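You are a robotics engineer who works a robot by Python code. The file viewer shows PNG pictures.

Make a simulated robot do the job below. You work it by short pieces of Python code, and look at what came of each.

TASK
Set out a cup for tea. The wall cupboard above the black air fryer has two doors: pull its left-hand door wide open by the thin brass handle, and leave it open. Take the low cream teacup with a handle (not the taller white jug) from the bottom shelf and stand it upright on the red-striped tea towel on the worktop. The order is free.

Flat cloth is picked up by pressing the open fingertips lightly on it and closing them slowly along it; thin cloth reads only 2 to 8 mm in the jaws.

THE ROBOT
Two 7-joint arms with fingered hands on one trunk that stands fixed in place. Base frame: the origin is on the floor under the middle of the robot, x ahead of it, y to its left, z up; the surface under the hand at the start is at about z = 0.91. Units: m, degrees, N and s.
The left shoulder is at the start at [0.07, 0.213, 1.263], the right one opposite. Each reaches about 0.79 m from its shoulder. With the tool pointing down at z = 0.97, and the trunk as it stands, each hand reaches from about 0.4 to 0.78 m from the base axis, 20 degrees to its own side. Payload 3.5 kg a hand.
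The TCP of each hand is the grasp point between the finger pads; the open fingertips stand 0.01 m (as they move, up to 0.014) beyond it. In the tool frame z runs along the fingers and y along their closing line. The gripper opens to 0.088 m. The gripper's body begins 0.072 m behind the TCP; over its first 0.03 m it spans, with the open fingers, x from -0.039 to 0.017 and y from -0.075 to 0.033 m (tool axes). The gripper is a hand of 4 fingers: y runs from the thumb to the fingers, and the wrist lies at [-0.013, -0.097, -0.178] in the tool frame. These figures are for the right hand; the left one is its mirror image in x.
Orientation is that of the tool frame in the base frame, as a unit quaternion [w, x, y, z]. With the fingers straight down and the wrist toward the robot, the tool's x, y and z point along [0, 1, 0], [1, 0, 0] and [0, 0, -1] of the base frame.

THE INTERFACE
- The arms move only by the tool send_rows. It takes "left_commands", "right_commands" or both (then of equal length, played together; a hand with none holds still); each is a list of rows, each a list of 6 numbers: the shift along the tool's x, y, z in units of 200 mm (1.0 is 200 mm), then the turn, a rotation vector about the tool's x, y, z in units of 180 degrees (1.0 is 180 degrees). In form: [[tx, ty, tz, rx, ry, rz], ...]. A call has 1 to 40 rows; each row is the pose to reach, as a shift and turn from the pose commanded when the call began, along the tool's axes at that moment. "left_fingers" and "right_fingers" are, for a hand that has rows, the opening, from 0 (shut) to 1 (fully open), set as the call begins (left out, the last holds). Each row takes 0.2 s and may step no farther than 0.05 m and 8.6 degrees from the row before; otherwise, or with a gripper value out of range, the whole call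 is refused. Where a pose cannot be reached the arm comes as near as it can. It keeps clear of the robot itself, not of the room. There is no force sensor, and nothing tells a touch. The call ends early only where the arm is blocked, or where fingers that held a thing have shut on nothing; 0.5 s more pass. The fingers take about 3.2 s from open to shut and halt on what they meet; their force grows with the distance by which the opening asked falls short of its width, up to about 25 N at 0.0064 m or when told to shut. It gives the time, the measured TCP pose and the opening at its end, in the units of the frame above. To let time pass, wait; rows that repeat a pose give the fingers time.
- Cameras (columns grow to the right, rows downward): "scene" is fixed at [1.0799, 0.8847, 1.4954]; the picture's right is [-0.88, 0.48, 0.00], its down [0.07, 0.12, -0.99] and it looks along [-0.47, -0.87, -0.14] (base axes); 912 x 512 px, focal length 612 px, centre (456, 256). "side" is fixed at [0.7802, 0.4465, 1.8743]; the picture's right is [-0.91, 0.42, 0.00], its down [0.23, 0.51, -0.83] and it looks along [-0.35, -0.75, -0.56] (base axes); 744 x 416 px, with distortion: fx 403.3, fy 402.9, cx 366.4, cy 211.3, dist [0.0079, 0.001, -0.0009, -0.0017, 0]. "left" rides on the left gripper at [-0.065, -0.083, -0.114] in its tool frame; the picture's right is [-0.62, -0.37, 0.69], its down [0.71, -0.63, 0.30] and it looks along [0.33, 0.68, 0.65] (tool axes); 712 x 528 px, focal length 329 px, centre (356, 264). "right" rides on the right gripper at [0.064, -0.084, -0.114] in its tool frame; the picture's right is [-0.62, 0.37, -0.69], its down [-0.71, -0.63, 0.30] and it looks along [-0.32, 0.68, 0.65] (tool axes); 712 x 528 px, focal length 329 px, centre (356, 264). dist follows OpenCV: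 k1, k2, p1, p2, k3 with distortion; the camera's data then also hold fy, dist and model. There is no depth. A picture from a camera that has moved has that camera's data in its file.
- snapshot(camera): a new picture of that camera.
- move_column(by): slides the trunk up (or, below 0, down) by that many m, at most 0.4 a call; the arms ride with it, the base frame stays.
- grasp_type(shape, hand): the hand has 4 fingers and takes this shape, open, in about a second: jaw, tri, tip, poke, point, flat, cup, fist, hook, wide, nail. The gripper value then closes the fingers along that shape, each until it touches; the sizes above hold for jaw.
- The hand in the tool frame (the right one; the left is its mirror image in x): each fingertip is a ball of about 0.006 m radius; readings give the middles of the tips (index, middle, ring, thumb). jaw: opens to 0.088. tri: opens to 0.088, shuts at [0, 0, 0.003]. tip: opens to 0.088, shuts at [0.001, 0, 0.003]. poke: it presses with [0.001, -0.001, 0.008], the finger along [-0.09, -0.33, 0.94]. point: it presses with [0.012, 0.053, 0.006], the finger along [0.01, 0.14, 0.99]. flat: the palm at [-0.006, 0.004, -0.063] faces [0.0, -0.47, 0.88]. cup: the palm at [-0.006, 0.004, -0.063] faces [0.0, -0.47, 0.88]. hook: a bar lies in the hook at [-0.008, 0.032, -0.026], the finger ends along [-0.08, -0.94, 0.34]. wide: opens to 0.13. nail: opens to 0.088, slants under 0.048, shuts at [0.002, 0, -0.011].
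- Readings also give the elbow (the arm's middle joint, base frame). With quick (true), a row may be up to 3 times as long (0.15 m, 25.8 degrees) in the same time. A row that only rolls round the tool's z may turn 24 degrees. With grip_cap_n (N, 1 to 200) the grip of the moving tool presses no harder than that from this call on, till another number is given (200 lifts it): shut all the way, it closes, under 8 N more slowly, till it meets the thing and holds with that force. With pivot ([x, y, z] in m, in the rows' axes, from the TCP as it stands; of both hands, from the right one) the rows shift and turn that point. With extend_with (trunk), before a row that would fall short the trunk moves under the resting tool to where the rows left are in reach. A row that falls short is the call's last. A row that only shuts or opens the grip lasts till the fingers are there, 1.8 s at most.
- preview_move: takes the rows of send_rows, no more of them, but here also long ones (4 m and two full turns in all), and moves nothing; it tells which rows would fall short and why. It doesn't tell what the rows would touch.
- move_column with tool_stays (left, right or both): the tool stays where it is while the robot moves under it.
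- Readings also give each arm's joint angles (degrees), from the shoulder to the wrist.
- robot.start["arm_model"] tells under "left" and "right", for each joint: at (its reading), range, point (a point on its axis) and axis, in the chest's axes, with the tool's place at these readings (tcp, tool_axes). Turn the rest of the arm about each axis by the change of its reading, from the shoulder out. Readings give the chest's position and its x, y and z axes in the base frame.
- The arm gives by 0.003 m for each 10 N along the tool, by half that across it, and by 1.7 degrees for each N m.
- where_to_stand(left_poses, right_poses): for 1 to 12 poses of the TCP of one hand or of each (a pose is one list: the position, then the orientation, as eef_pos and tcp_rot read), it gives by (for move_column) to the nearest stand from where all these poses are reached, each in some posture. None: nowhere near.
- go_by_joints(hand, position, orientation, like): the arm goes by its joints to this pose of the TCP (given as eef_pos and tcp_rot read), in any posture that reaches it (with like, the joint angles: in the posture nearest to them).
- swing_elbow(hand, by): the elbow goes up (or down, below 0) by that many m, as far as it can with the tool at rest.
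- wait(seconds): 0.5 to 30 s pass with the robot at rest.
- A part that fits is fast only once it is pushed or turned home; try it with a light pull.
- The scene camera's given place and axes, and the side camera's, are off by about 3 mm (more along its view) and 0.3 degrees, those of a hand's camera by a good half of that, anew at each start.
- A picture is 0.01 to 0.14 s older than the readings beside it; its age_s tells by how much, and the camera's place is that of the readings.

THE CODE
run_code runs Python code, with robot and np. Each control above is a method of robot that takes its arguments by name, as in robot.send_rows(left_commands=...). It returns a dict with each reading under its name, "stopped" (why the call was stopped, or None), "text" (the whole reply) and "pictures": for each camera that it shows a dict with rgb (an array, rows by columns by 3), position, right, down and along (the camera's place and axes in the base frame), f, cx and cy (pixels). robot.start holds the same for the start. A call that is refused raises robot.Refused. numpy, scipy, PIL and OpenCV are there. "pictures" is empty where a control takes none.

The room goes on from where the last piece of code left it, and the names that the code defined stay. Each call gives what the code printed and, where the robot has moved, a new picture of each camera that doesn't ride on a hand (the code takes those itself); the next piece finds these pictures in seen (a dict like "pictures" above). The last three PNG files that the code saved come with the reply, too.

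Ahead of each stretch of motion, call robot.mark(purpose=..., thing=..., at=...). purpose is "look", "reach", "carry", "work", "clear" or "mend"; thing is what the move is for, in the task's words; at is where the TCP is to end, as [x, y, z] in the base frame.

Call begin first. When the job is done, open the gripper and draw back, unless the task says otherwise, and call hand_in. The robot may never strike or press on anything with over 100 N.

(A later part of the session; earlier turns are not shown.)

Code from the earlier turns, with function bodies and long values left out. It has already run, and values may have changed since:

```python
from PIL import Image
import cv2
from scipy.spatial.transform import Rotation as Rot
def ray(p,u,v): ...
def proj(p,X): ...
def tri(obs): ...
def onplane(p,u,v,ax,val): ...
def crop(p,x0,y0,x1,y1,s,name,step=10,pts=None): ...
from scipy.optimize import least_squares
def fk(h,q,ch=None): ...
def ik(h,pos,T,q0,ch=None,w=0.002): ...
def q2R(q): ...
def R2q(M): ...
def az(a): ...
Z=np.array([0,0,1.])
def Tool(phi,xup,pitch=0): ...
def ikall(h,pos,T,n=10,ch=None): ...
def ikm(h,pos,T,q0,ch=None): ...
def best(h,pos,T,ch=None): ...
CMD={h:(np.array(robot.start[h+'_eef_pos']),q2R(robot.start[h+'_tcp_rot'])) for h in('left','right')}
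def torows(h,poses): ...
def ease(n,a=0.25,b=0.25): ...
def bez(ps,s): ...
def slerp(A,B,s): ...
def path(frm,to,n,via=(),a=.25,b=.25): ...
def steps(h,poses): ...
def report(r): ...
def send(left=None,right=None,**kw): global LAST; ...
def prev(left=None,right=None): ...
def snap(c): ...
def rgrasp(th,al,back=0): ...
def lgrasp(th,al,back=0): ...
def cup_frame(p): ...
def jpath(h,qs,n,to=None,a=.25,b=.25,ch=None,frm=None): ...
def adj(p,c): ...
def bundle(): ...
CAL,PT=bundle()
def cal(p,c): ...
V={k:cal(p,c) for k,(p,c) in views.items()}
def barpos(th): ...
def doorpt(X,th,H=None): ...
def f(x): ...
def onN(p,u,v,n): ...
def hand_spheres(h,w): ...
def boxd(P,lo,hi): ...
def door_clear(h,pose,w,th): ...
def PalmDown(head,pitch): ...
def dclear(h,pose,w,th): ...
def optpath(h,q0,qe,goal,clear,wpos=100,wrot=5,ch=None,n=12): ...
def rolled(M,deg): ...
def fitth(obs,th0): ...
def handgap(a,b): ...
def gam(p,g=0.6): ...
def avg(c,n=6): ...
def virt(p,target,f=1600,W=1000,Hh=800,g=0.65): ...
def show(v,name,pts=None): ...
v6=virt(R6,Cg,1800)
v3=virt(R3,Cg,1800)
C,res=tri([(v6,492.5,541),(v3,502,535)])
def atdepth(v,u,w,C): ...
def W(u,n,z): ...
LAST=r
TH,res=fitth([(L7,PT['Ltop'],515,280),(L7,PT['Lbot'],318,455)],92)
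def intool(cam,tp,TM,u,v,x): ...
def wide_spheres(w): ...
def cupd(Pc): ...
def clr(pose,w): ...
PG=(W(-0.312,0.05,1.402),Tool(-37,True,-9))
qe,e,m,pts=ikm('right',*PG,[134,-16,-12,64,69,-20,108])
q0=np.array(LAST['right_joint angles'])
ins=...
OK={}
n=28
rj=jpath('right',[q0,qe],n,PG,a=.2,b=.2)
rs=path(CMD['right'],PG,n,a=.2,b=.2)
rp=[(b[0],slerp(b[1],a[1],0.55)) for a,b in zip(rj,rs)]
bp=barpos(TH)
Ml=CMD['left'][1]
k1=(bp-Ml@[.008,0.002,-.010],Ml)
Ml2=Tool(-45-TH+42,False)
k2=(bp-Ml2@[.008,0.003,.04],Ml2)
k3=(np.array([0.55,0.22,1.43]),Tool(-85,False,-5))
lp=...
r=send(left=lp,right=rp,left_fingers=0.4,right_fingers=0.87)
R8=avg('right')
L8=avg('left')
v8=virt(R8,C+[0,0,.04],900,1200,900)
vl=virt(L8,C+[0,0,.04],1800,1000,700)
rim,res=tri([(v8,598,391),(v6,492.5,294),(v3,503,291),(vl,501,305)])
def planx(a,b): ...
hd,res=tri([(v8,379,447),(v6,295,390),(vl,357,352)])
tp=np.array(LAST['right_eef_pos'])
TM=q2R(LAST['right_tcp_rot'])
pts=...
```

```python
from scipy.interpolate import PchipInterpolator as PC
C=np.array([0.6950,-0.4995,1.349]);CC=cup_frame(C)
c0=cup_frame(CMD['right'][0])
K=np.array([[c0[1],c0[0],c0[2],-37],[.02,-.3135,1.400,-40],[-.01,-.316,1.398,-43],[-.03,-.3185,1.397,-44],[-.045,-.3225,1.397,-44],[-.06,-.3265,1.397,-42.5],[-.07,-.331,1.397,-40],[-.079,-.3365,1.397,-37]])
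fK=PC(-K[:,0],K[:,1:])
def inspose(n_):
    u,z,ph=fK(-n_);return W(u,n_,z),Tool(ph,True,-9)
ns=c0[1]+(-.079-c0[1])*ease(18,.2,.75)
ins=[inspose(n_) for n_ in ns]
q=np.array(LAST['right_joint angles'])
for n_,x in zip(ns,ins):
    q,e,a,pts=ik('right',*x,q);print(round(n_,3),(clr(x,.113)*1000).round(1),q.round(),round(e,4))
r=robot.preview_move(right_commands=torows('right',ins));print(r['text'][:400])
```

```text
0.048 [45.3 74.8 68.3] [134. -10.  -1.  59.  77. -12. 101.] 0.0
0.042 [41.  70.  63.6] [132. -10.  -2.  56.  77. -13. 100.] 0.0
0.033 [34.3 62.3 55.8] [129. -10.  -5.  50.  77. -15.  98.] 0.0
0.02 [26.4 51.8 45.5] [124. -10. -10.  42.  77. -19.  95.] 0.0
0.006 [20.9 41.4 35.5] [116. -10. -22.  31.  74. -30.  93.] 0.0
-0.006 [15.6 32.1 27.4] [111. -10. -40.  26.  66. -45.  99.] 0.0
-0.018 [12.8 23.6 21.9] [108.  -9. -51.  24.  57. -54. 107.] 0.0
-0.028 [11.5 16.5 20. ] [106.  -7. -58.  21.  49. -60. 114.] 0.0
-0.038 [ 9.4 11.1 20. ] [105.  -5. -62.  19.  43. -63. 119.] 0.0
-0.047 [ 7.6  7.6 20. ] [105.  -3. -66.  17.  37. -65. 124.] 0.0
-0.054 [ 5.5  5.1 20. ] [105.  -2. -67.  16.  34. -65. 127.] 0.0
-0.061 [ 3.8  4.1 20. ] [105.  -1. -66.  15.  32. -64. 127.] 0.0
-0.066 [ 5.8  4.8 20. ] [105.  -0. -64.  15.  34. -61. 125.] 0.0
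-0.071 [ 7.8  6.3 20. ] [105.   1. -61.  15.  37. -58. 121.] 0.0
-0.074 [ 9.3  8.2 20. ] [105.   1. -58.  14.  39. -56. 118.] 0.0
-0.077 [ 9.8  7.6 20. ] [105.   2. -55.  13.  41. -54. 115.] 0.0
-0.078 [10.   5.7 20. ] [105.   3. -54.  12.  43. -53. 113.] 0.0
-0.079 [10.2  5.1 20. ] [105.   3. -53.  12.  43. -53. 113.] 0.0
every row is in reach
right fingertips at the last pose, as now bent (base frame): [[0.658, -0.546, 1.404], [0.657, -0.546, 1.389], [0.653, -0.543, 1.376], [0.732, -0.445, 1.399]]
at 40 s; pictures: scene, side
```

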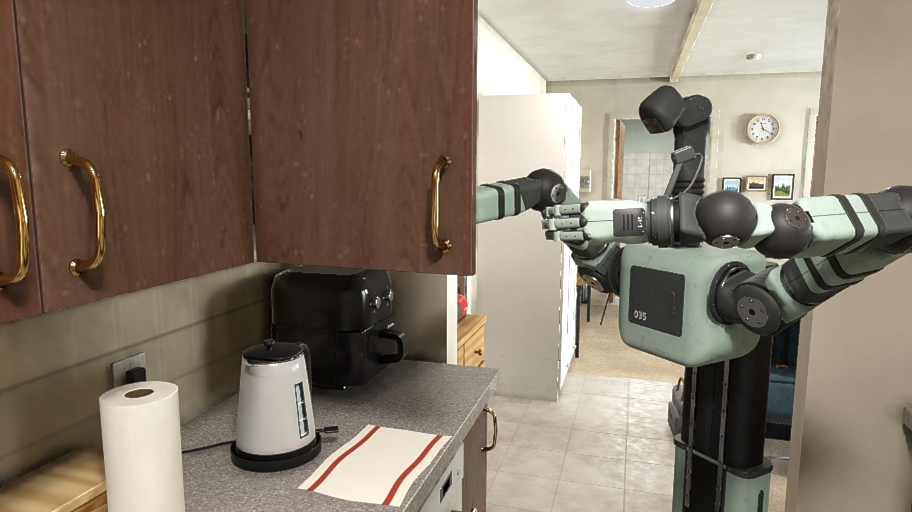

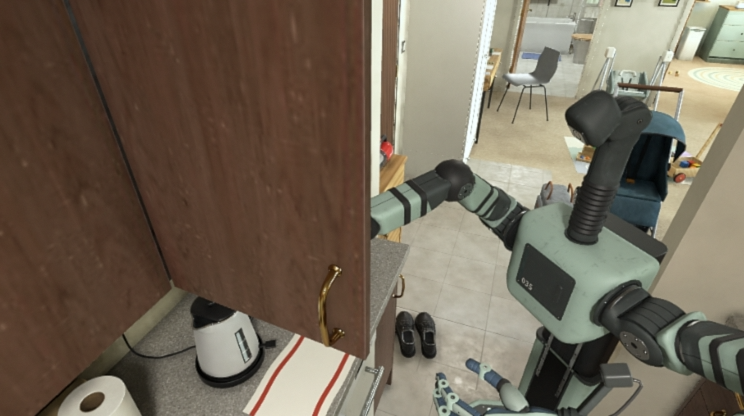

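```python
K=np.array([[c0[1],c0[0],c0[2],-37],[.02,-.3135,1.400,-38.5],[-.01,-.316,1.398,-40.5],[-.03,-.319,1.397,-42],[-.045,-.3225,1.397,-42.5],[-.06,-.3268,1.397,-41],[-.07,-.3315,1.397,-38.5],[-.079,-.3365,1.397,-35]])
fK=PC(-K[:,0],K[:,1:])
ns=c0[1]+(-.079-c0[1])*ease(19,.2,.75)
ins=[inspose(n_) for n_ in ns]
print(np.min([clr(x,.113) for x in ins],0))
r=robot.preview_move(right_commands=torows('right',ins));assert 'every row' in r['text']
robot.mark(purpose='reach',thing='low cream teacup',at=ins[-1][0].tolist())
r=send(right=ins)
R9=avg('right',3);L9=avg('left',3)
ring=[C*[1,1,0]+rr*az(a)+Z*z for a in range(0,360,15) for rr,z in((.044,1.4115),(.0215,1.349))]
show(virt(R9,C+[0,0,.04],600,1100,800),'a.png',ring);show(virt(L9,C+[0,0,.04],2400,1000,700),'b.png',ring)
```

```text
[0.00350508 0.00412305 0.01998926]
stopped None clock 44.6 chest [0.0034, 0.0016, 1.2617]
left [0.5502 0.2193 1.4306] err [ 0.0002 -0.0007  0.0006] [ 0.2  0.2 -0.1] grip 0.0339 [163.5, 53.7, 15.9, 94.6, -22.0, -27.4, 33.4] elbow [0.1477, 0.4483, 1.4282]
   tips [[-0.0054, 0.0225, 0.0038], [0.0102, 0.0238, 0.0033], [0.0237, 0.024, 0.0002], [0.0006, -0.0237, 0.0022]]
right [ 0.6976 -0.499   1.3985] err [-0.0008  0.0009  0.0015] [ 0.1 -0.1 -0.1] grip 0.1128 [110.1, 0.6, -36.6, 19.7, 52.5, -37.9, 101.6] elbow [0.3533, -0.2326, 1.3443]
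   tips [[0.0053, 0.0626, -0.0062], [-0.009, 0.0634, -0.0033], [-0.0232, 0.0632, -0.007], [-0.0005, -0.0631, -0.0065]]
at 45 s; pictures: scene, side, a.png, b.png
```

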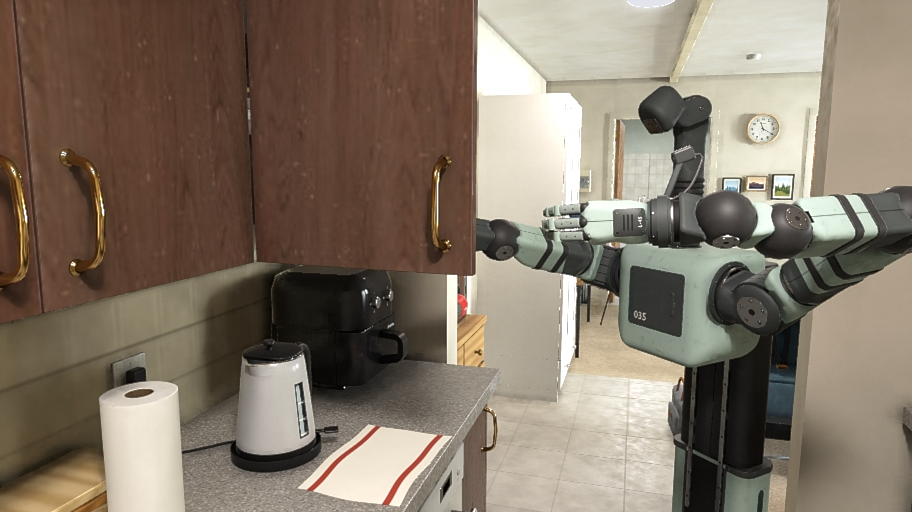

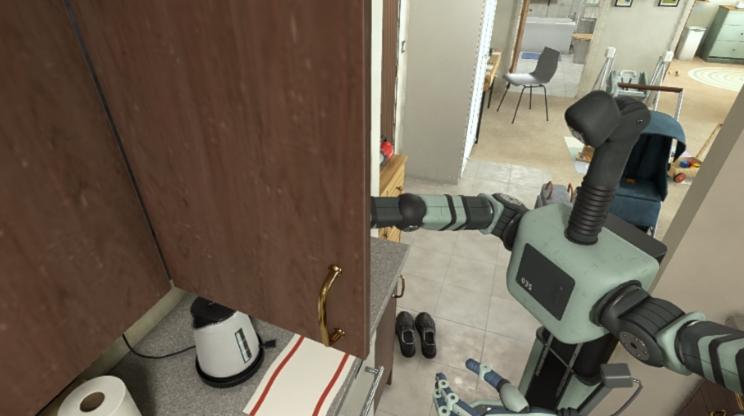

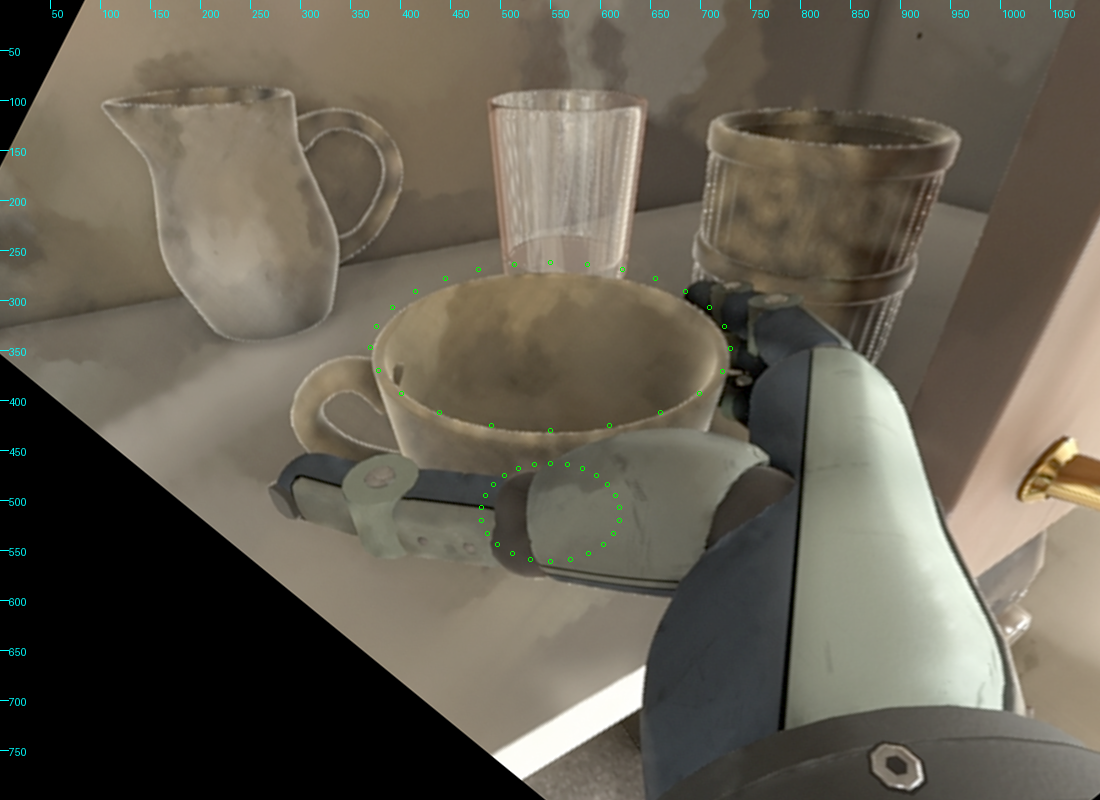

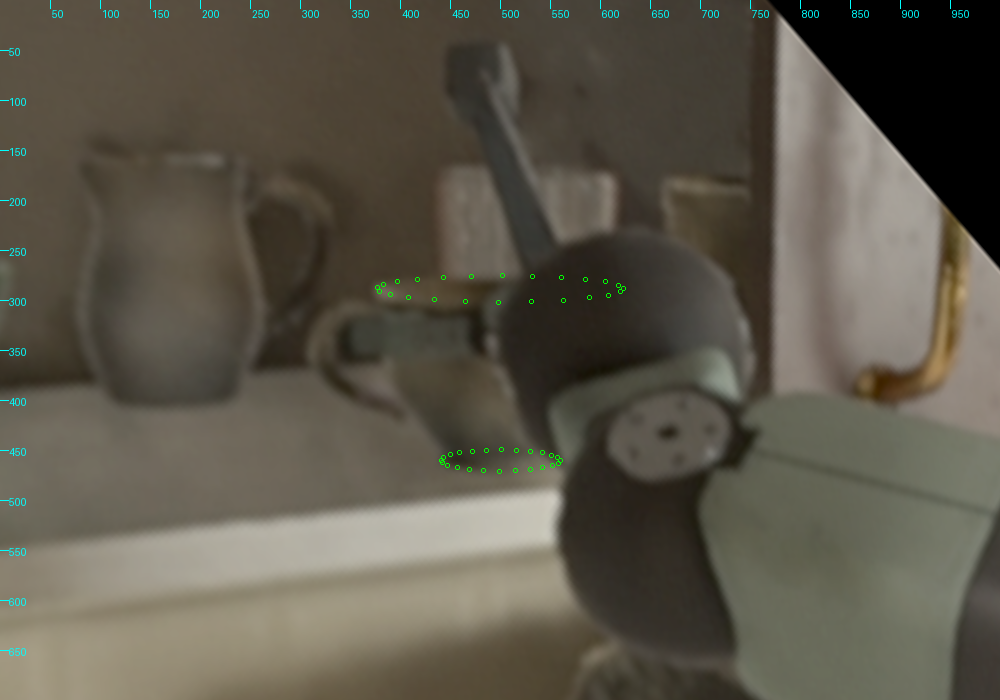

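```python
r=send(right=[CMD['right']],right_fingers=0.0,grip_cap_n=10)
R10=avg('right',3);L10=avg('left',3)
show(virt(R10,C+[0,0,.04],600,1100,800),'a.png',ring);show(virt(L10,C+[0,0,.04],2400,1000,700),'b.png',ring)
print(r['text'][-400:])
```

```text
stopped None clock 46.7 chest [0.0043, 0.0011, 1.262]
left [0.5505 0.2191 1.4306] err [ 0.0005 -0.0009  0.0006] [ 0.2  0.2 -0.1] grip 0.0339 [163.5, 53.6, 15.9, 94.6, -22.0, -27.4, 33.4] elbow [0.1477, 0.4483, 1.4282]
   tips [[-0.0054, 0.0225, 0.0038], [0.0102, 0.0238, 0.0033], [0.0237, 0.024, 0.0002], [0.0006, -0.0237, 0.0022]]
right [ 0.6976 -0.5005  1.398 ] err [-0.0008 -0.0006  0.001 ] [ 0.1 -0.1 -0.1] grip 0.0857 [110.0, 0.6, -36.6, 19.7, 52.5, -37.9, 101.6] elbow [0.3533, -0.2326, 1.3443]
   tips [[0.005, 0.0532, 0.0002], [-0.0087, 0.0482, 0.0039], [-0.0233, 0.046, -0.0001], [-0.0001, -0.0502, 0.0]]
0.0039], [-0.0233, 0.046, -0.0001], [-0.0001, -0.0502, 0.0]]
right_joint angles: [110.0, 0.6, -36.6, 19.7, 52.5, -37.9, 101.6]
right_elbow: [0.3533, -0.2326, 1.3443]
right joints allow a turn about the tool's z of: [50.0, -200.0]
trunk travel left (down, up): [-0.826, 0.014]
chest position: [0.0043, 0.0011, 1.262]
chest axes: [[1.0, 0.0001, -0.0038], [-0.0001, 1.0, -0.0007], [0.0038, 0.0007, 1.0]]
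at 47 s; pictures: scene, side, a.png, b.png
```

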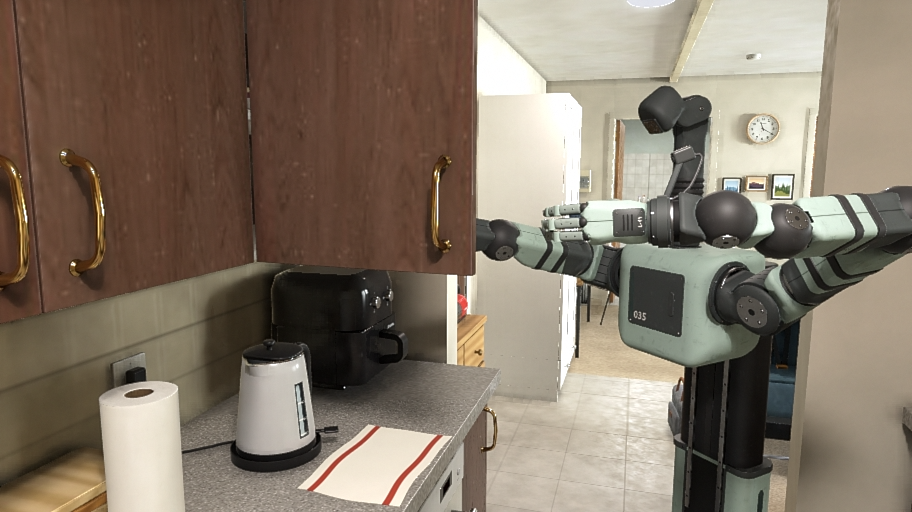

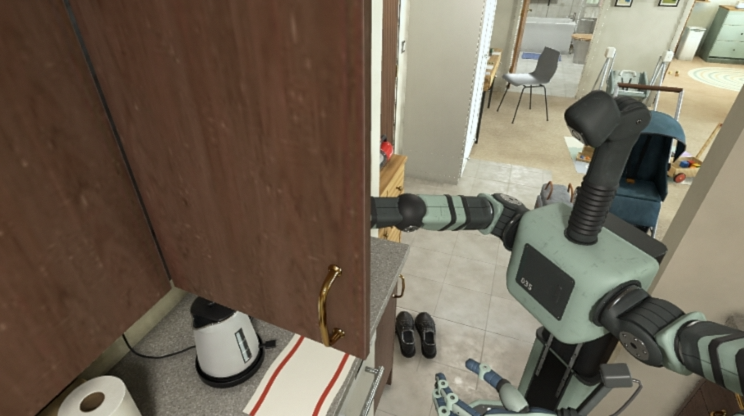

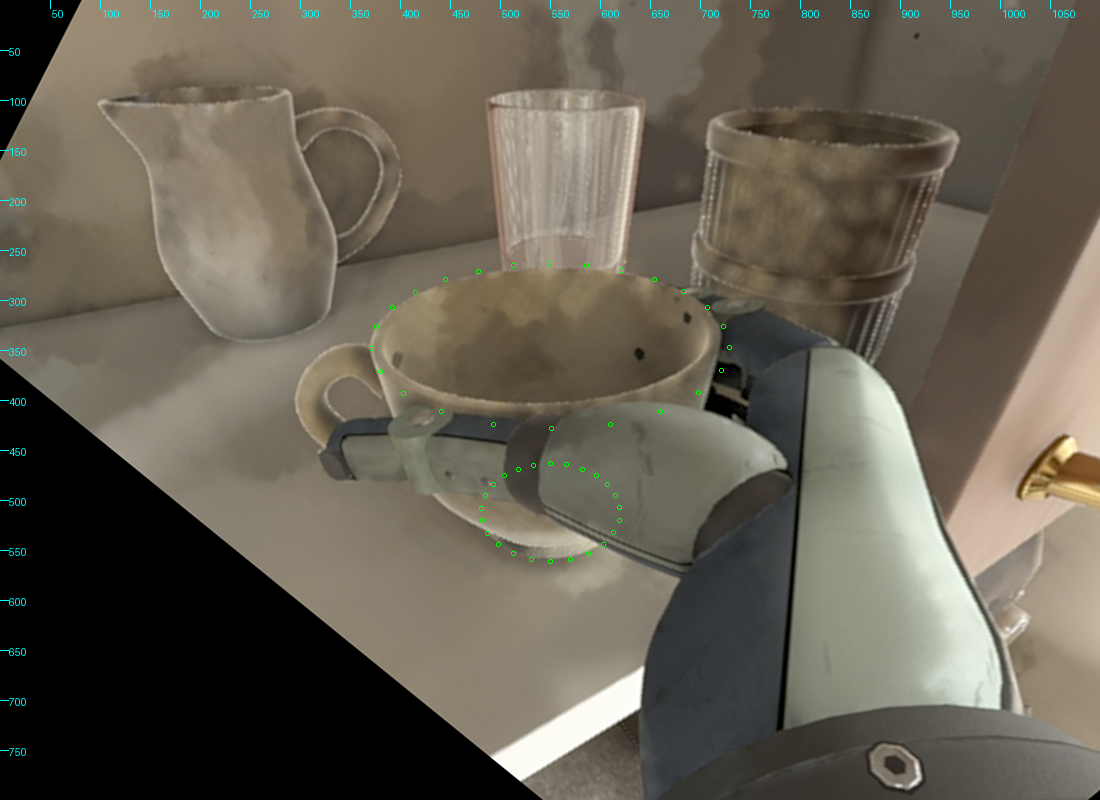

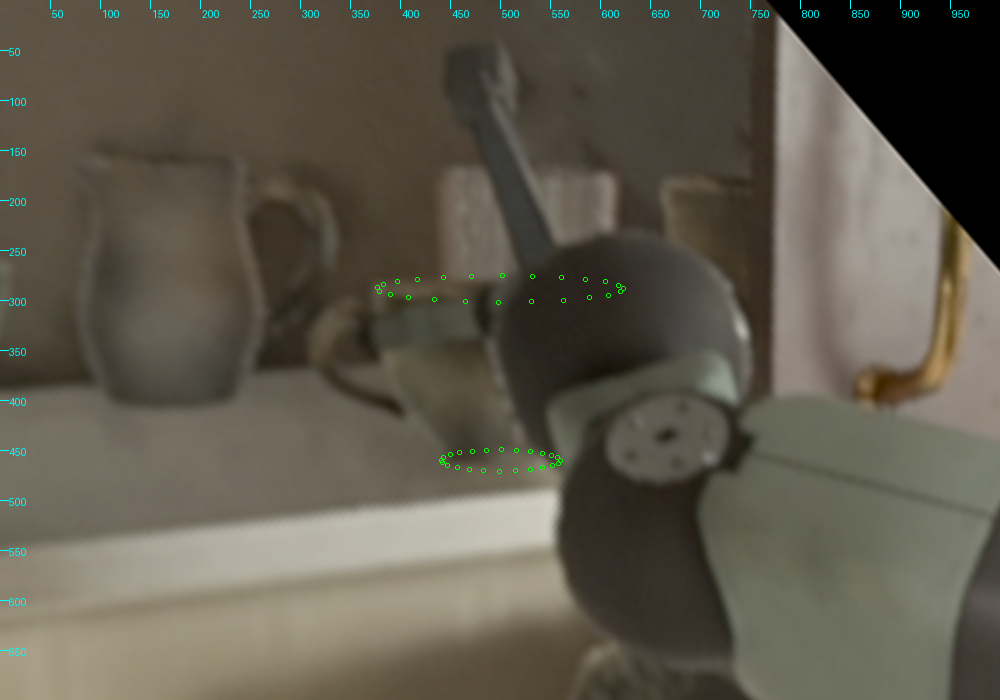

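```python
GRASP=(np.array(LAST['right_eef_pos']),q2R(LAST['right_tcp_rot']))
up=(W(-.321,-.064,1.413),Tool(-35,True,-9))
lift=path(CMD['right'],up,6,via=[W(-.334,-.077,1.411)],a=.4,b=.4)
print([(clr(x,.095)*1000).round(0)[0] for x in lift])
r=robot.preview_move(right_commands=torows('right',lift));assert 'every row' in r['text'],r['text']
TW=(PT['t1']+PT['t2']+PT['t3']+PT['t4'])/4;print(TW,cup_frame(TW))
robot.mark(purpose='carry',thing='low cream teacup',at=[float(TW[0]),float(TW[1]),0.961])
r=send(right=lift)
R11=avg('right',3);L11=avg('left',3)
def moved(X):
    p=np.array(LAST['right_eef_pos']);M=q2R(LAST['right_tcp_rot']);return p+M@GRASP[1].T@(X-GRASP[0])
rg2=[moved(x) for x in ring]
show(virt(R11,moved(C+[0,0,.04]),600,1100,800),'a.png',rg2);show(virt(L11,moved(C+[0,0,.04]),2400,1000,700),'b.png',rg2)
```

```text
[np.float64(13.0), np.float64(14.0), np.float64(15.0), np.float64(18.0), np.float64(19.0), np.float64(20.0)]
[ 0.64849086 -0.21144337  0.91175895] [-0.16783357  0.16027691  0.91175895]
stopped None clock 48.2 chest [0.0044, 0.001, 1.262]
left [0.5525 0.2196 1.4296] err [ 0.0025 -0.0004 -0.0004] [ 0.2  0.2 -0.1] grip 0.0339 [163.5, 53.7, 15.9, 94.6, -22.0, -27.4, 33.4] elbow [0.1477, 0.4483, 1.4282]
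   tips [[-0.0054, 0.0225, 0.0038], [0.0102, 0.0238, 0.0033], [0.0237, 0.024, 0.0002], [0.0006, -0.0237, 0.0022]]
right [ 0.7004 -0.4778  1.4141] err [0.0016 0.0005 0.0011] [ 0.1 -0.  -0.3] grip 0.0817 [110.1, -1.6, -43.9, 18.8, 49.1, -45.1, 105.4] elbow [0.3546, -0.2258, 1.3446]
   tips [[0.0048, 0.0497, 0.0024], [-0.01, 0.0444, 0.0026], [-0.0231, 0.0439, 0.0002], [-0.0009, -0.0469, 0.0022]]
at 48 s; pictures: scene, side, a.png, b.png
```

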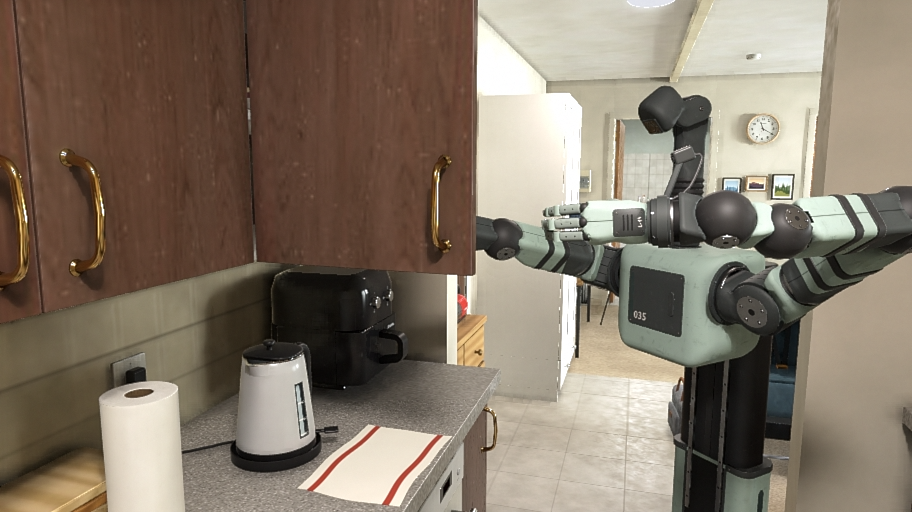

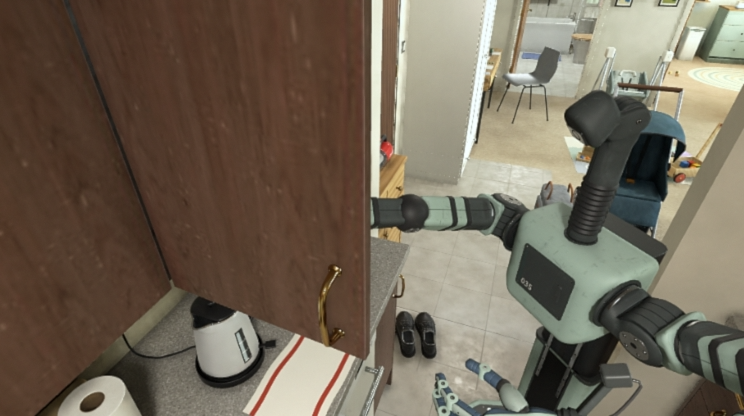

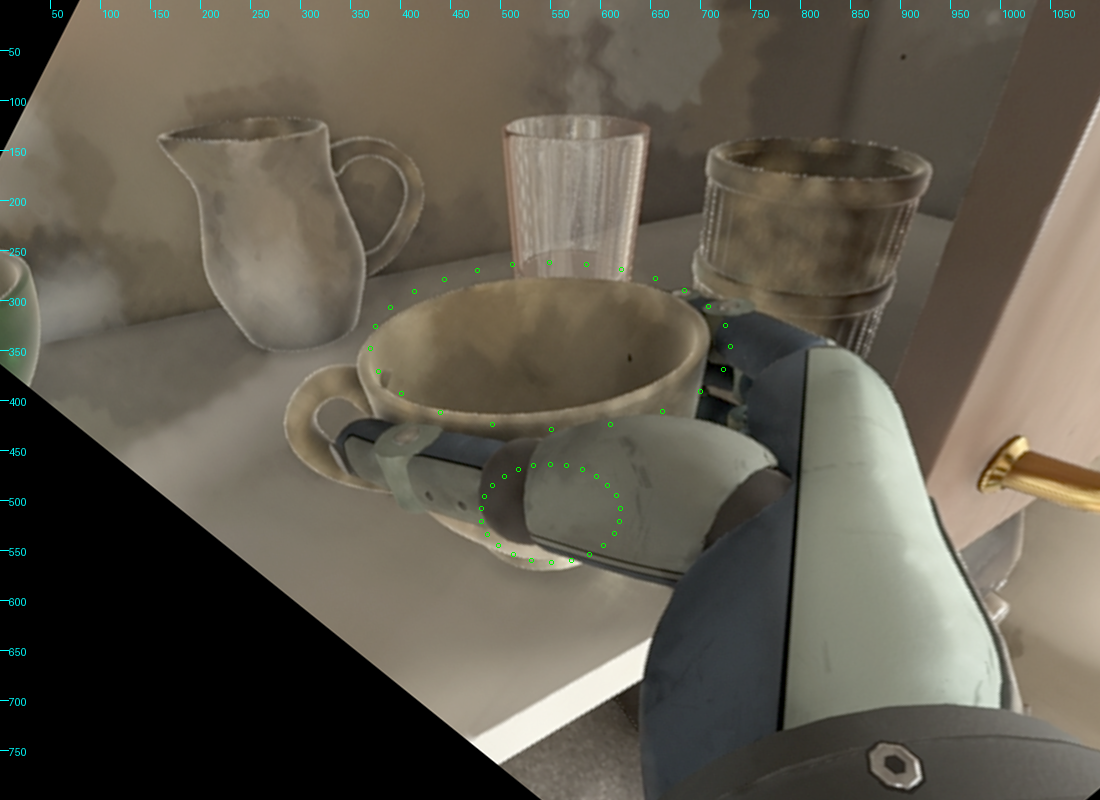

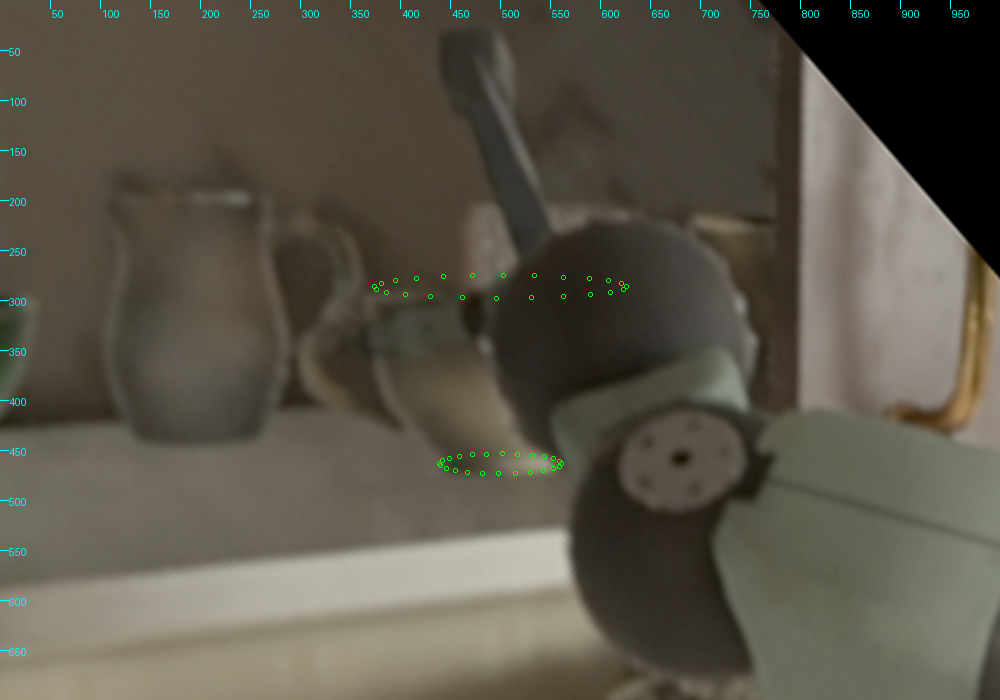

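```python
r=robot.wait(seconds=1.0);LAST=r;report(r)
R12=avg('right',4)
a=gam(R11)['rgb'][190:460,200:470];b=gam(R12)['rgb'][190:460,200:470];c=gam(R10)['rgb'][190:460,200:470]
Image.fromarray(np.hstack([c,a,b])).resize((1944,648),Image.BICUBIC).save('a.png')
ga,gb=[cv2.cvtColor(x,cv2.COLOR_RGB2GRAY) for x in(a,b)]
Image.fromarray(np.dstack([ga,gb,gb])).resize((1080,1080),Image.BICUBIC).save('b.png')
v12=virt(R12,moved(C+[0,0,.04]),1200,1200,900);show(v12,'c.png')
```

```text
stopped None clock 49.2 chest [0.0043, 0.001, 1.262]
left [0.5524 0.2195 1.4296] err [ 0.0024 -0.0005 -0.0004] [ 0.2  0.2 -0.1] grip 0.0339 [163.5, 53.7, 15.9, 94.6, -22.0, -27.4, 33.4] elbow [0.1477, 0.4483, 1.4282]
   tips [[-0.0054, 0.0225, 0.0038], [0.0102, 0.0238, 0.0033], [0.0237, 0.024, 0.0002], [0.0006, -0.0237, 0.0022]]
right [ 0.7005 -0.4778  1.4142] err [0.0017 0.0005 0.0012] [ 0.1 -0.1 -0.1] grip 0.0817 [110.1, -1.6, -43.8, 18.8, 49.1, -45.1, 105.4] elbow [0.3546, -0.2258, 1.3446]
   tips [[0.0048, 0.0497, 0.0024], [-0.0091, 0.0447, 0.0034], [-0.0247, 0.0433, 0.0004], [-0.0009, -0.0469, 0.0022]]
at 49 s; pictures: scene, side, a.png, b.png, c.png
```

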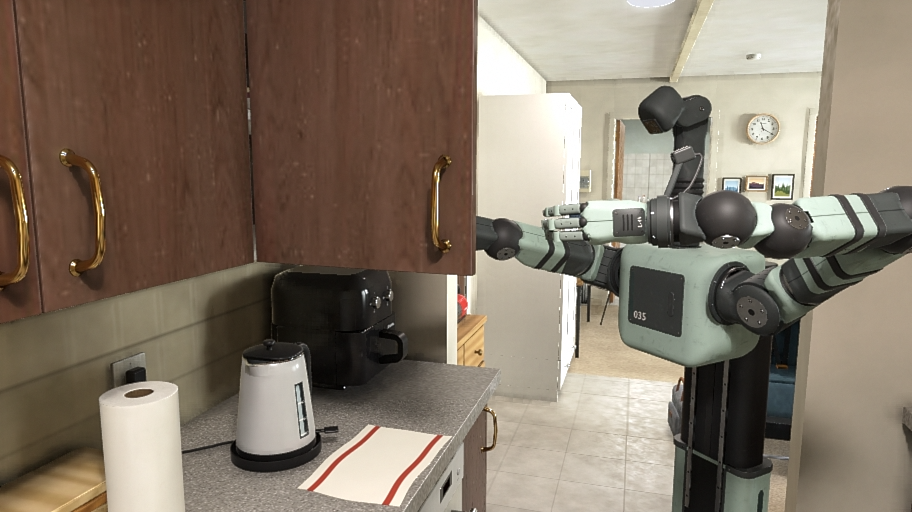

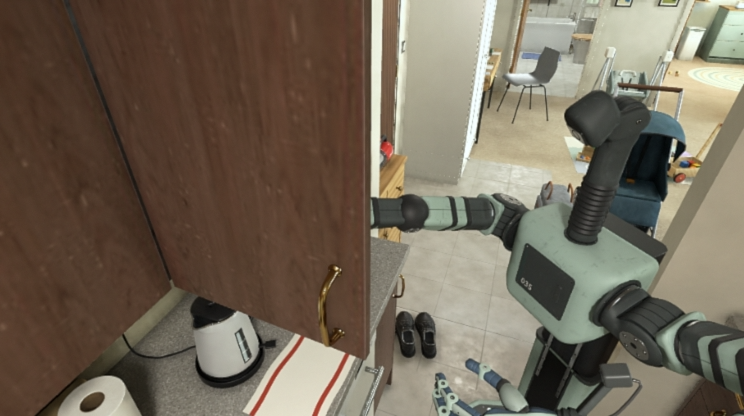

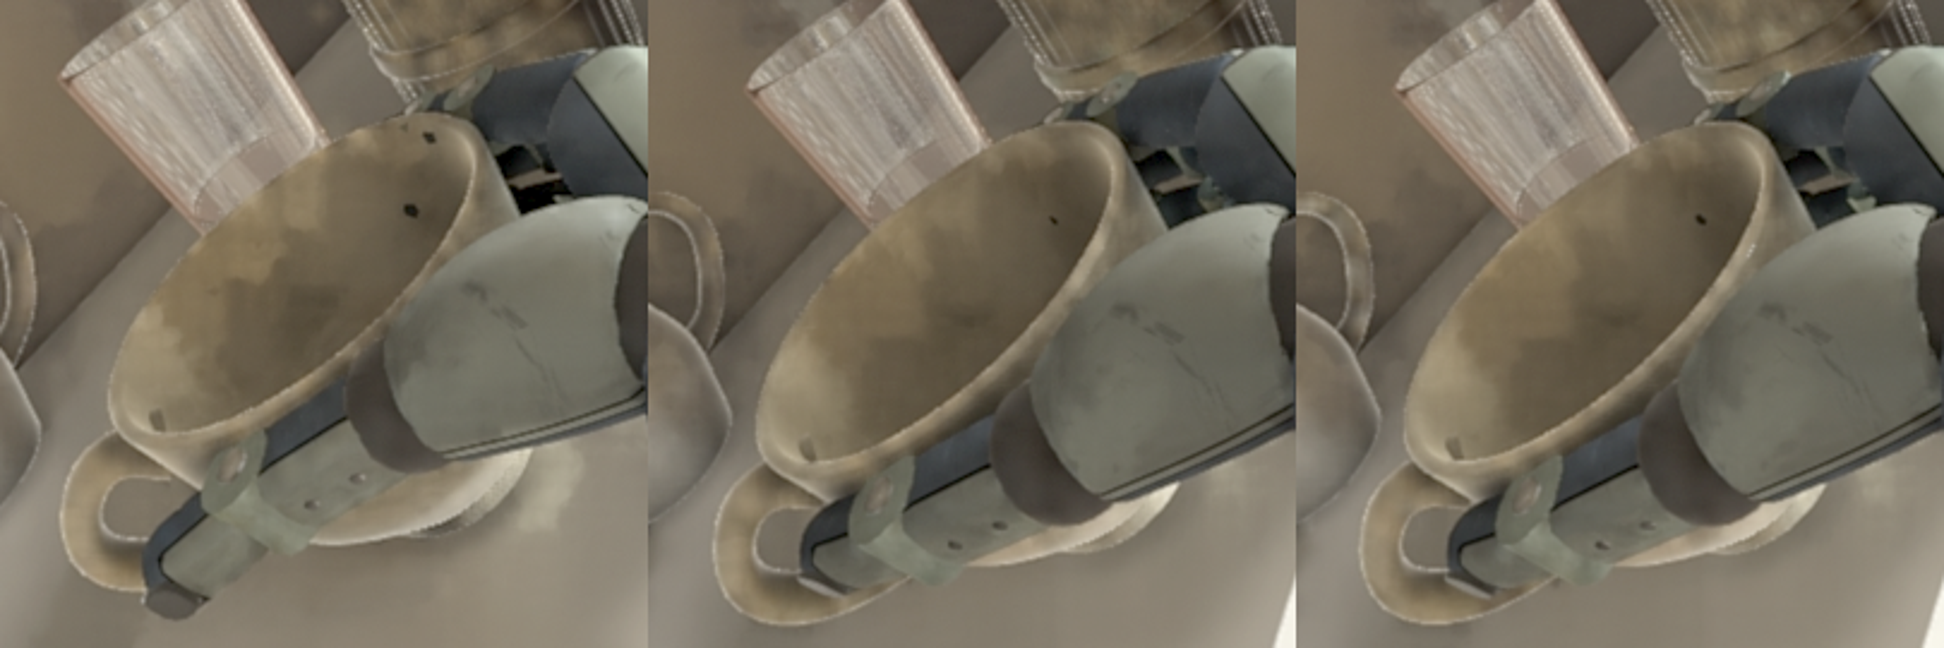

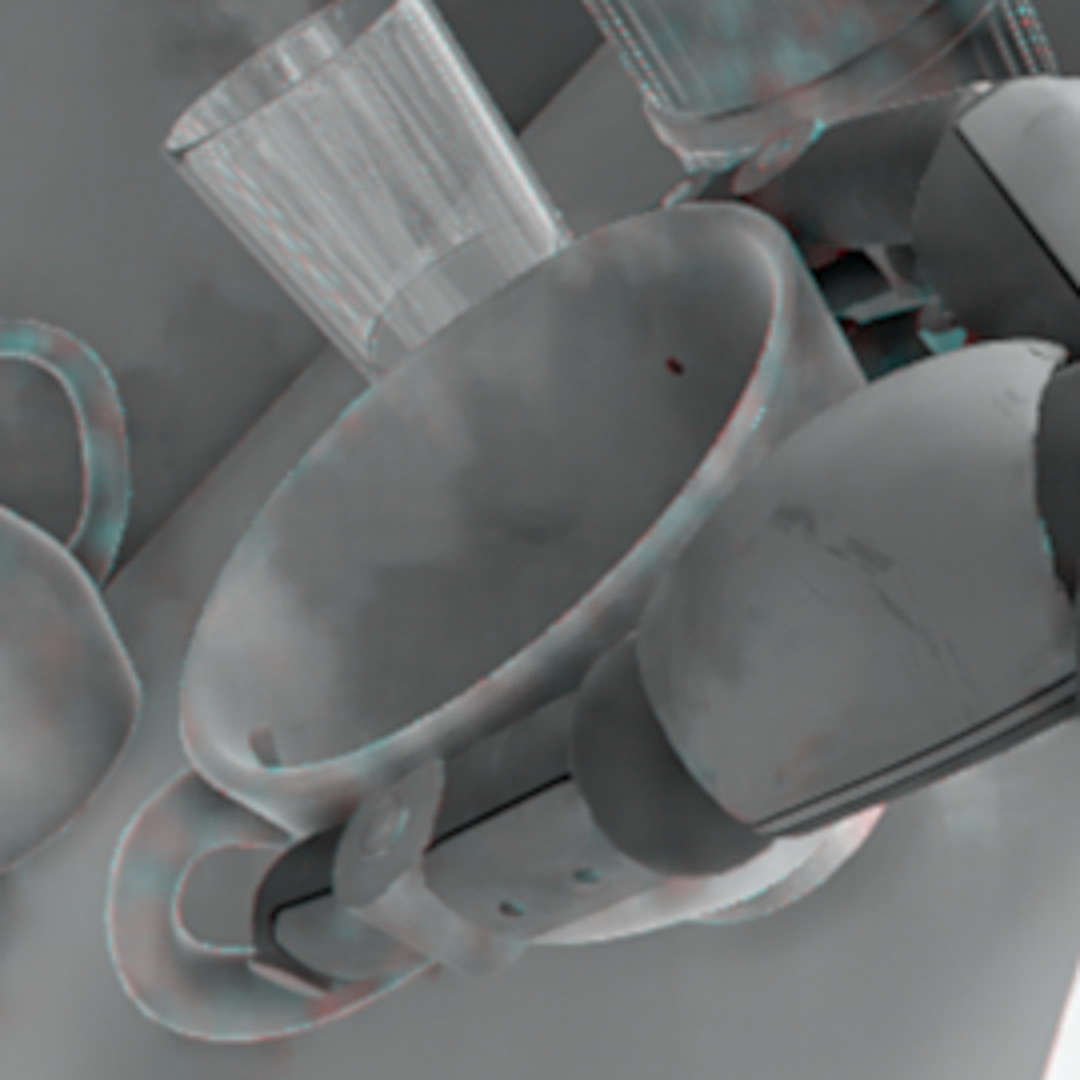

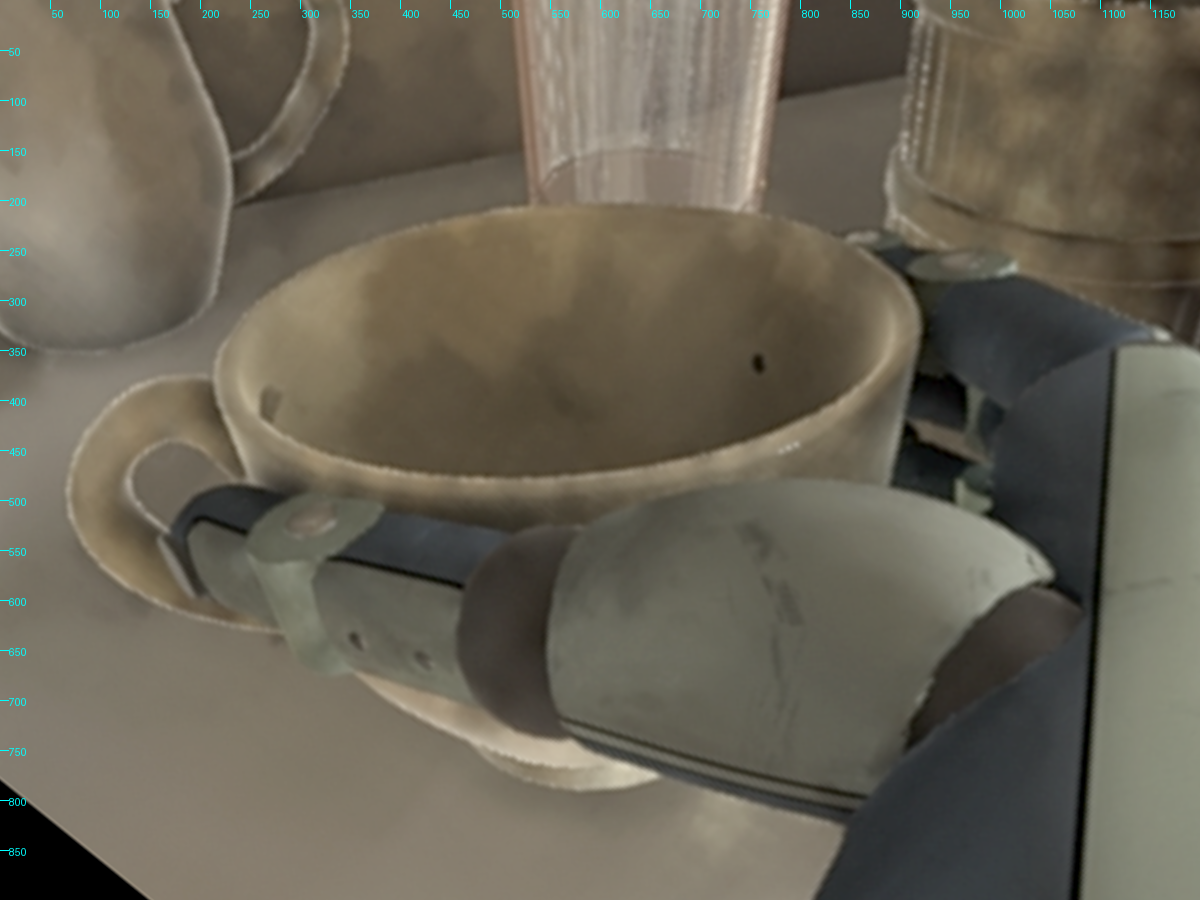

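```python
def circ(c,ax,r,n=240):
    e1=np.cross(ax,[1,0,0]);e1/=np.linalg.norm(e1);e2=np.cross(ax,e1);t=np.linspace(0,2*np.pi,n+1)
    return c+r*(np.cos(t)[:,None]*e1+np.sin(t)[:,None]*e2)
def projN(p,X):
    d=X-p['position'];return np.c_[p['cx']+p['f']*(d@p['right'])/(d@p['along']),p['cy']+p['f']*(d@p['down'])/(d@p['along'])]
def pdist(poly,pts):
    a=poly[:-1];d=np.diff(poly,axis=0);out=[]
    for p in np.array(pts,float):
        t=np.clip(((p-a)*d).sum(1)/(d*d).sum(1),0,1);v=p-(a+t[:,None]*d);i=np.argmin((v*v).sum(1));out.append((d[i,0]*v[i,1]-d[i,1]*v[i,0])/np.linalg.norm(d[i]))
    return np.array(out)
def fitcup(v,outer,inner,foot,b0):
    def f(x):
        ax=np.array([x[3],x[4],1]);ax/=np.linalg.norm(ax);b=x[:3]
        return np.r_[pdist(projN(v,circ(b+ax*.0615,ax,.0435)),outer),pdist(projN(v,circ(b+ax*.062,ax,.0412)),inner),pdist(projN(v,circ(b,ax,.0215)),foot)]
    s=least_squares(f,np.r_[b0,0,0],x_scale=[.001]*3+[.02]*2);ax=np.array([s.x[3],s.x[4],1]);ax/=np.linalg.norm(ax)
    return s.x[:3],ax,np.sqrt(np.mean(s.fun**2))
b,ax,e=fitcup(v12,[(214,372),(228,327),(300,267),(400,229),(500,210),(600,204),(700,207),(800,222),(880,257),(918,310)],[(260,425),(350,461),(500,477),(650,466),(800,417),(870,372)],[(500,774),(540,786),(580,791),(620,788),(650,782)],moved(C))
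print(b.round(4),cup_frame(b).round(4),ax.round(3),np.degrees(np.arccos(ax[2])),e)
v9=virt(R9,C+[0,0,.04],600,1100,800)
print('check on shelf',fitcup(v9,[(372,358),(395,315),(450,286),(550,272),(650,286),(705,315),(729,358)],[(420,407),(480,426),(550,432),(620,426),(690,400)],np.zeros((0,2)),C))
tp=np.array(LAST['right_eef_pos']);TM=q2R(LAST['right_tcp_rot'])
bT=(b-tp)@TM;aT=ax@TM;print(bT,aT)
def upright(phi):
    T=Tool(phi,True,-9);a=T@aT;k=np.cross(a,Z);return Rot.from_rotvec(k/np.linalg.norm(k)*np.arccos(a[2])).as_matrix()@T
for phi in(-20,0,15,30):
    T=upright(phi);pos=np.array([TW[0],TW[1],0.913])-T@bT
    q,e,m,pts=ikm('right',pos,T,[80,0,0,70,-30,0,90]);s=wide_spheres(.11)
    print(phi,pos.round(3),q.round(),round(e,4),round(m),pts[3:6].round(3).tolist(),'low',((pos+s[:,:3]@T.T)[:,2]-s[:,3]).min().round(4))
```

```text
[ 0.6973 -0.4727  1.365 ] [-0.318 -0.059  1.365] [ 0.082 -0.045  0.996] 5.377176549532584 2.0199567615306058
check on shelf (array([ 0.69417413, -0.49683936,  1.34823551]), array([ 0.00189944, -0.00295679,  0.99999382]), np.float64(0.8917836334628974))
[-0.04948046 -0.00225903  0.00222264] [ 0.99791478 -0.01279705 -0.06326389]
-20 [ 0.648 -0.214  0.962] [ 60. -23.  -4.   9.  80.  10. 123.] 0.0191 0 [[0.29, -0.1, 1.1], [0.465, -0.013, 0.99], [0.5, -0.074, 0.974]] low 0.922
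0 [ 0.649 -0.214  0.962] [72. 16. 65. 66. 45. 91. 77.] 0.0 24 [[0.343, -0.267, 1.16], [0.467, -0.132, 1.033], [0.471, -0.118, 0.962]] low 0.922
15 [ 0.65  -0.214  0.962] [83. 20. 36. 80.  1. 84. 55.] 0.0 31 [[0.349, -0.297, 1.206], [0.434, -0.201, 1.023], [0.453, -0.167, 0.962]] low 0.922
30 [ 0.651 -0.213  0.962] [ 88.  17.  13.  79. -34.  74.  43.] 0.0 40 [[0.353, -0.291, 1.222], [0.424, -0.266, 1.012], [0.448, -0.219, 0.962]] low 0.922
at 49 s; pictures: none, as the robot has not moved
```

```python
for nm,o in [('kettle knob',[('S',269,343),('D',210,302),('R',259,182)]),('kettle switch',[('S',331,429),('D',270,344)]),('kettle handle',[('D',245,283),('R',265,243),('L',650,50)]),('fryer handle',[('S',405,340),('D',334,234),('R',210,428)])]:
    X,res=tri([(V[k],u,v) for k,u,v in o]);print(nm,cup_frame(X).round(3),res)
Tp=slerp(upright(18),Tool(18,True,-9),0.25)
PL=(np.array([TW[0],TW[1],0.9125])-Tp@bT,Tp)
PP=(PL[0]+[0,0,0.03],Tp)
c0=CMD['right']
ctrl=[c0[0],W(-.305,.07,1.43),W(-.30,.17,1.46),W(-.25,.17,1.25),W(-.17,.16,1.12),PP[0]]
tt_=np.linspace(0,1,400);pp=np.array([bez(ctrl,t) for t in tt_]);al=np.r_[0,np.cumsum(np.linalg.norm(np.diff(pp,axis=0),axis=1))];print('len',al[-1]);al/=al[-1]
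def sm(x): x=np.clip(x,0,1);return x*x*(3-2*x)
carry=[(bez(ctrl,np.interp(s,al,tt_)),slerp(c0[1],Tp,sm(s/0.75))) for s in ease(32,.3,.3)]
q=np.array(LAST['right_joint angles'])
for x in carry[1::2]:
    q,e,a,pts=ik('right',*x,q);print(cup_frame(x[0]+x[1]@bT).round(3),(clr(x,.09)[[0,2]]*1000).round(),q.round(),round(e,4))
print(steps('right',carry))
r=robot.preview_move(right_commands=torows('right',carry+[PL]));print(r['text'][:400])
```

```text
kettle knob [-0.121 -0.052  1.149] [[2.6, 0.9], [1.8, 2.0], [5.1, -1.0]]
kettle switch [-0.194  0.034  0.95 ] [[-0.2, -0.0], [0.2, 0.0]]
kettle handle [-0.255 -0.06   1.097] [[-0.1, -1.1], [-2.5, 3.6], [-7.3, -0.0]]
fryer handle [-0.601  0.049  1.037] [[1.0, -1.5], [0.0, 2.0], [2.3, 0.5]]
len 0.6131785125023863
[-0.319 -0.053  1.365] [20. 36.] [110.  -2. -41.  20.  51. -43. 103.] 0.0
[-0.317 -0.036  1.367] [17. 38.] [118.  -7. -32.  34.  55. -33. 102.] 0.0
[-0.314 -0.008  1.37 ] [21. 41.] [128. -11. -24.  51.  55. -25. 106.] 0.0
[-0.309  0.032  1.372] [37. 54.] [139. -15. -17.  69.  54. -17. 111.] 0.0
[-0.3    0.081  1.364] [71. 81.] [150. -18.  -9.  87.  52.  -9. 118.] 0.0
[-0.285  0.122  1.332] [109. 106.] [157. -20.  -3. 103.  49.   1. 126.] 0.0
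[-0.267  0.145  1.286] [136. 120.] [156. -20.   1. 113.  47.  14. 134.] 0.0
[-0.249  0.157  1.236] [162. 133.] [151. -20.   1. 118.  46.  28. 140.] 0.0
[-0.231  0.162  1.185] [190. 157.] [141. -20.  -0. 119.  49.  40. 147.] 0.0
[-0.213  0.164  1.134] [228. 191.] [130. -21.  -2. 115.  54.  48. 153.] 0.0
[-0.196  0.164  1.082] [271. 231.] [118. -21.  -2. 107.  61.  49. 157.] 0.0
[-0.182  0.163  1.032] [314. 273.] [108. -20.  -2.  98.  64.  49. 158.] 0.0
[-0.173  0.162  0.993] [347. 307.] [100. -20.  -3.  89.  65.  49. 157.] 0.0
[-0.169  0.161  0.965] [370. 331.] [ 94. -19.  -4.  83.  65.  49. 156.] 0.0
[-0.168  0.16   0.948] [384. 347.] [ 91. -19.  -5.  79.  65.  48. 155.] 0.0
[-0.168  0.16   0.942] [389. 352.] [ 89. -19.  -5.  78.  65.  48. 155.] 0.0
(np.float64(0.0274), np.float64(4.73))
every row is in reach
right fingertips at the last pose, as now bent (base frame): [[0.671, -0.259, 0.967], [0.669, -0.255, 0.953], [0.664, -0.254, 0.938], [0.64, -0.168, 0.962]]
at 49 s; pictures: scene, side
```

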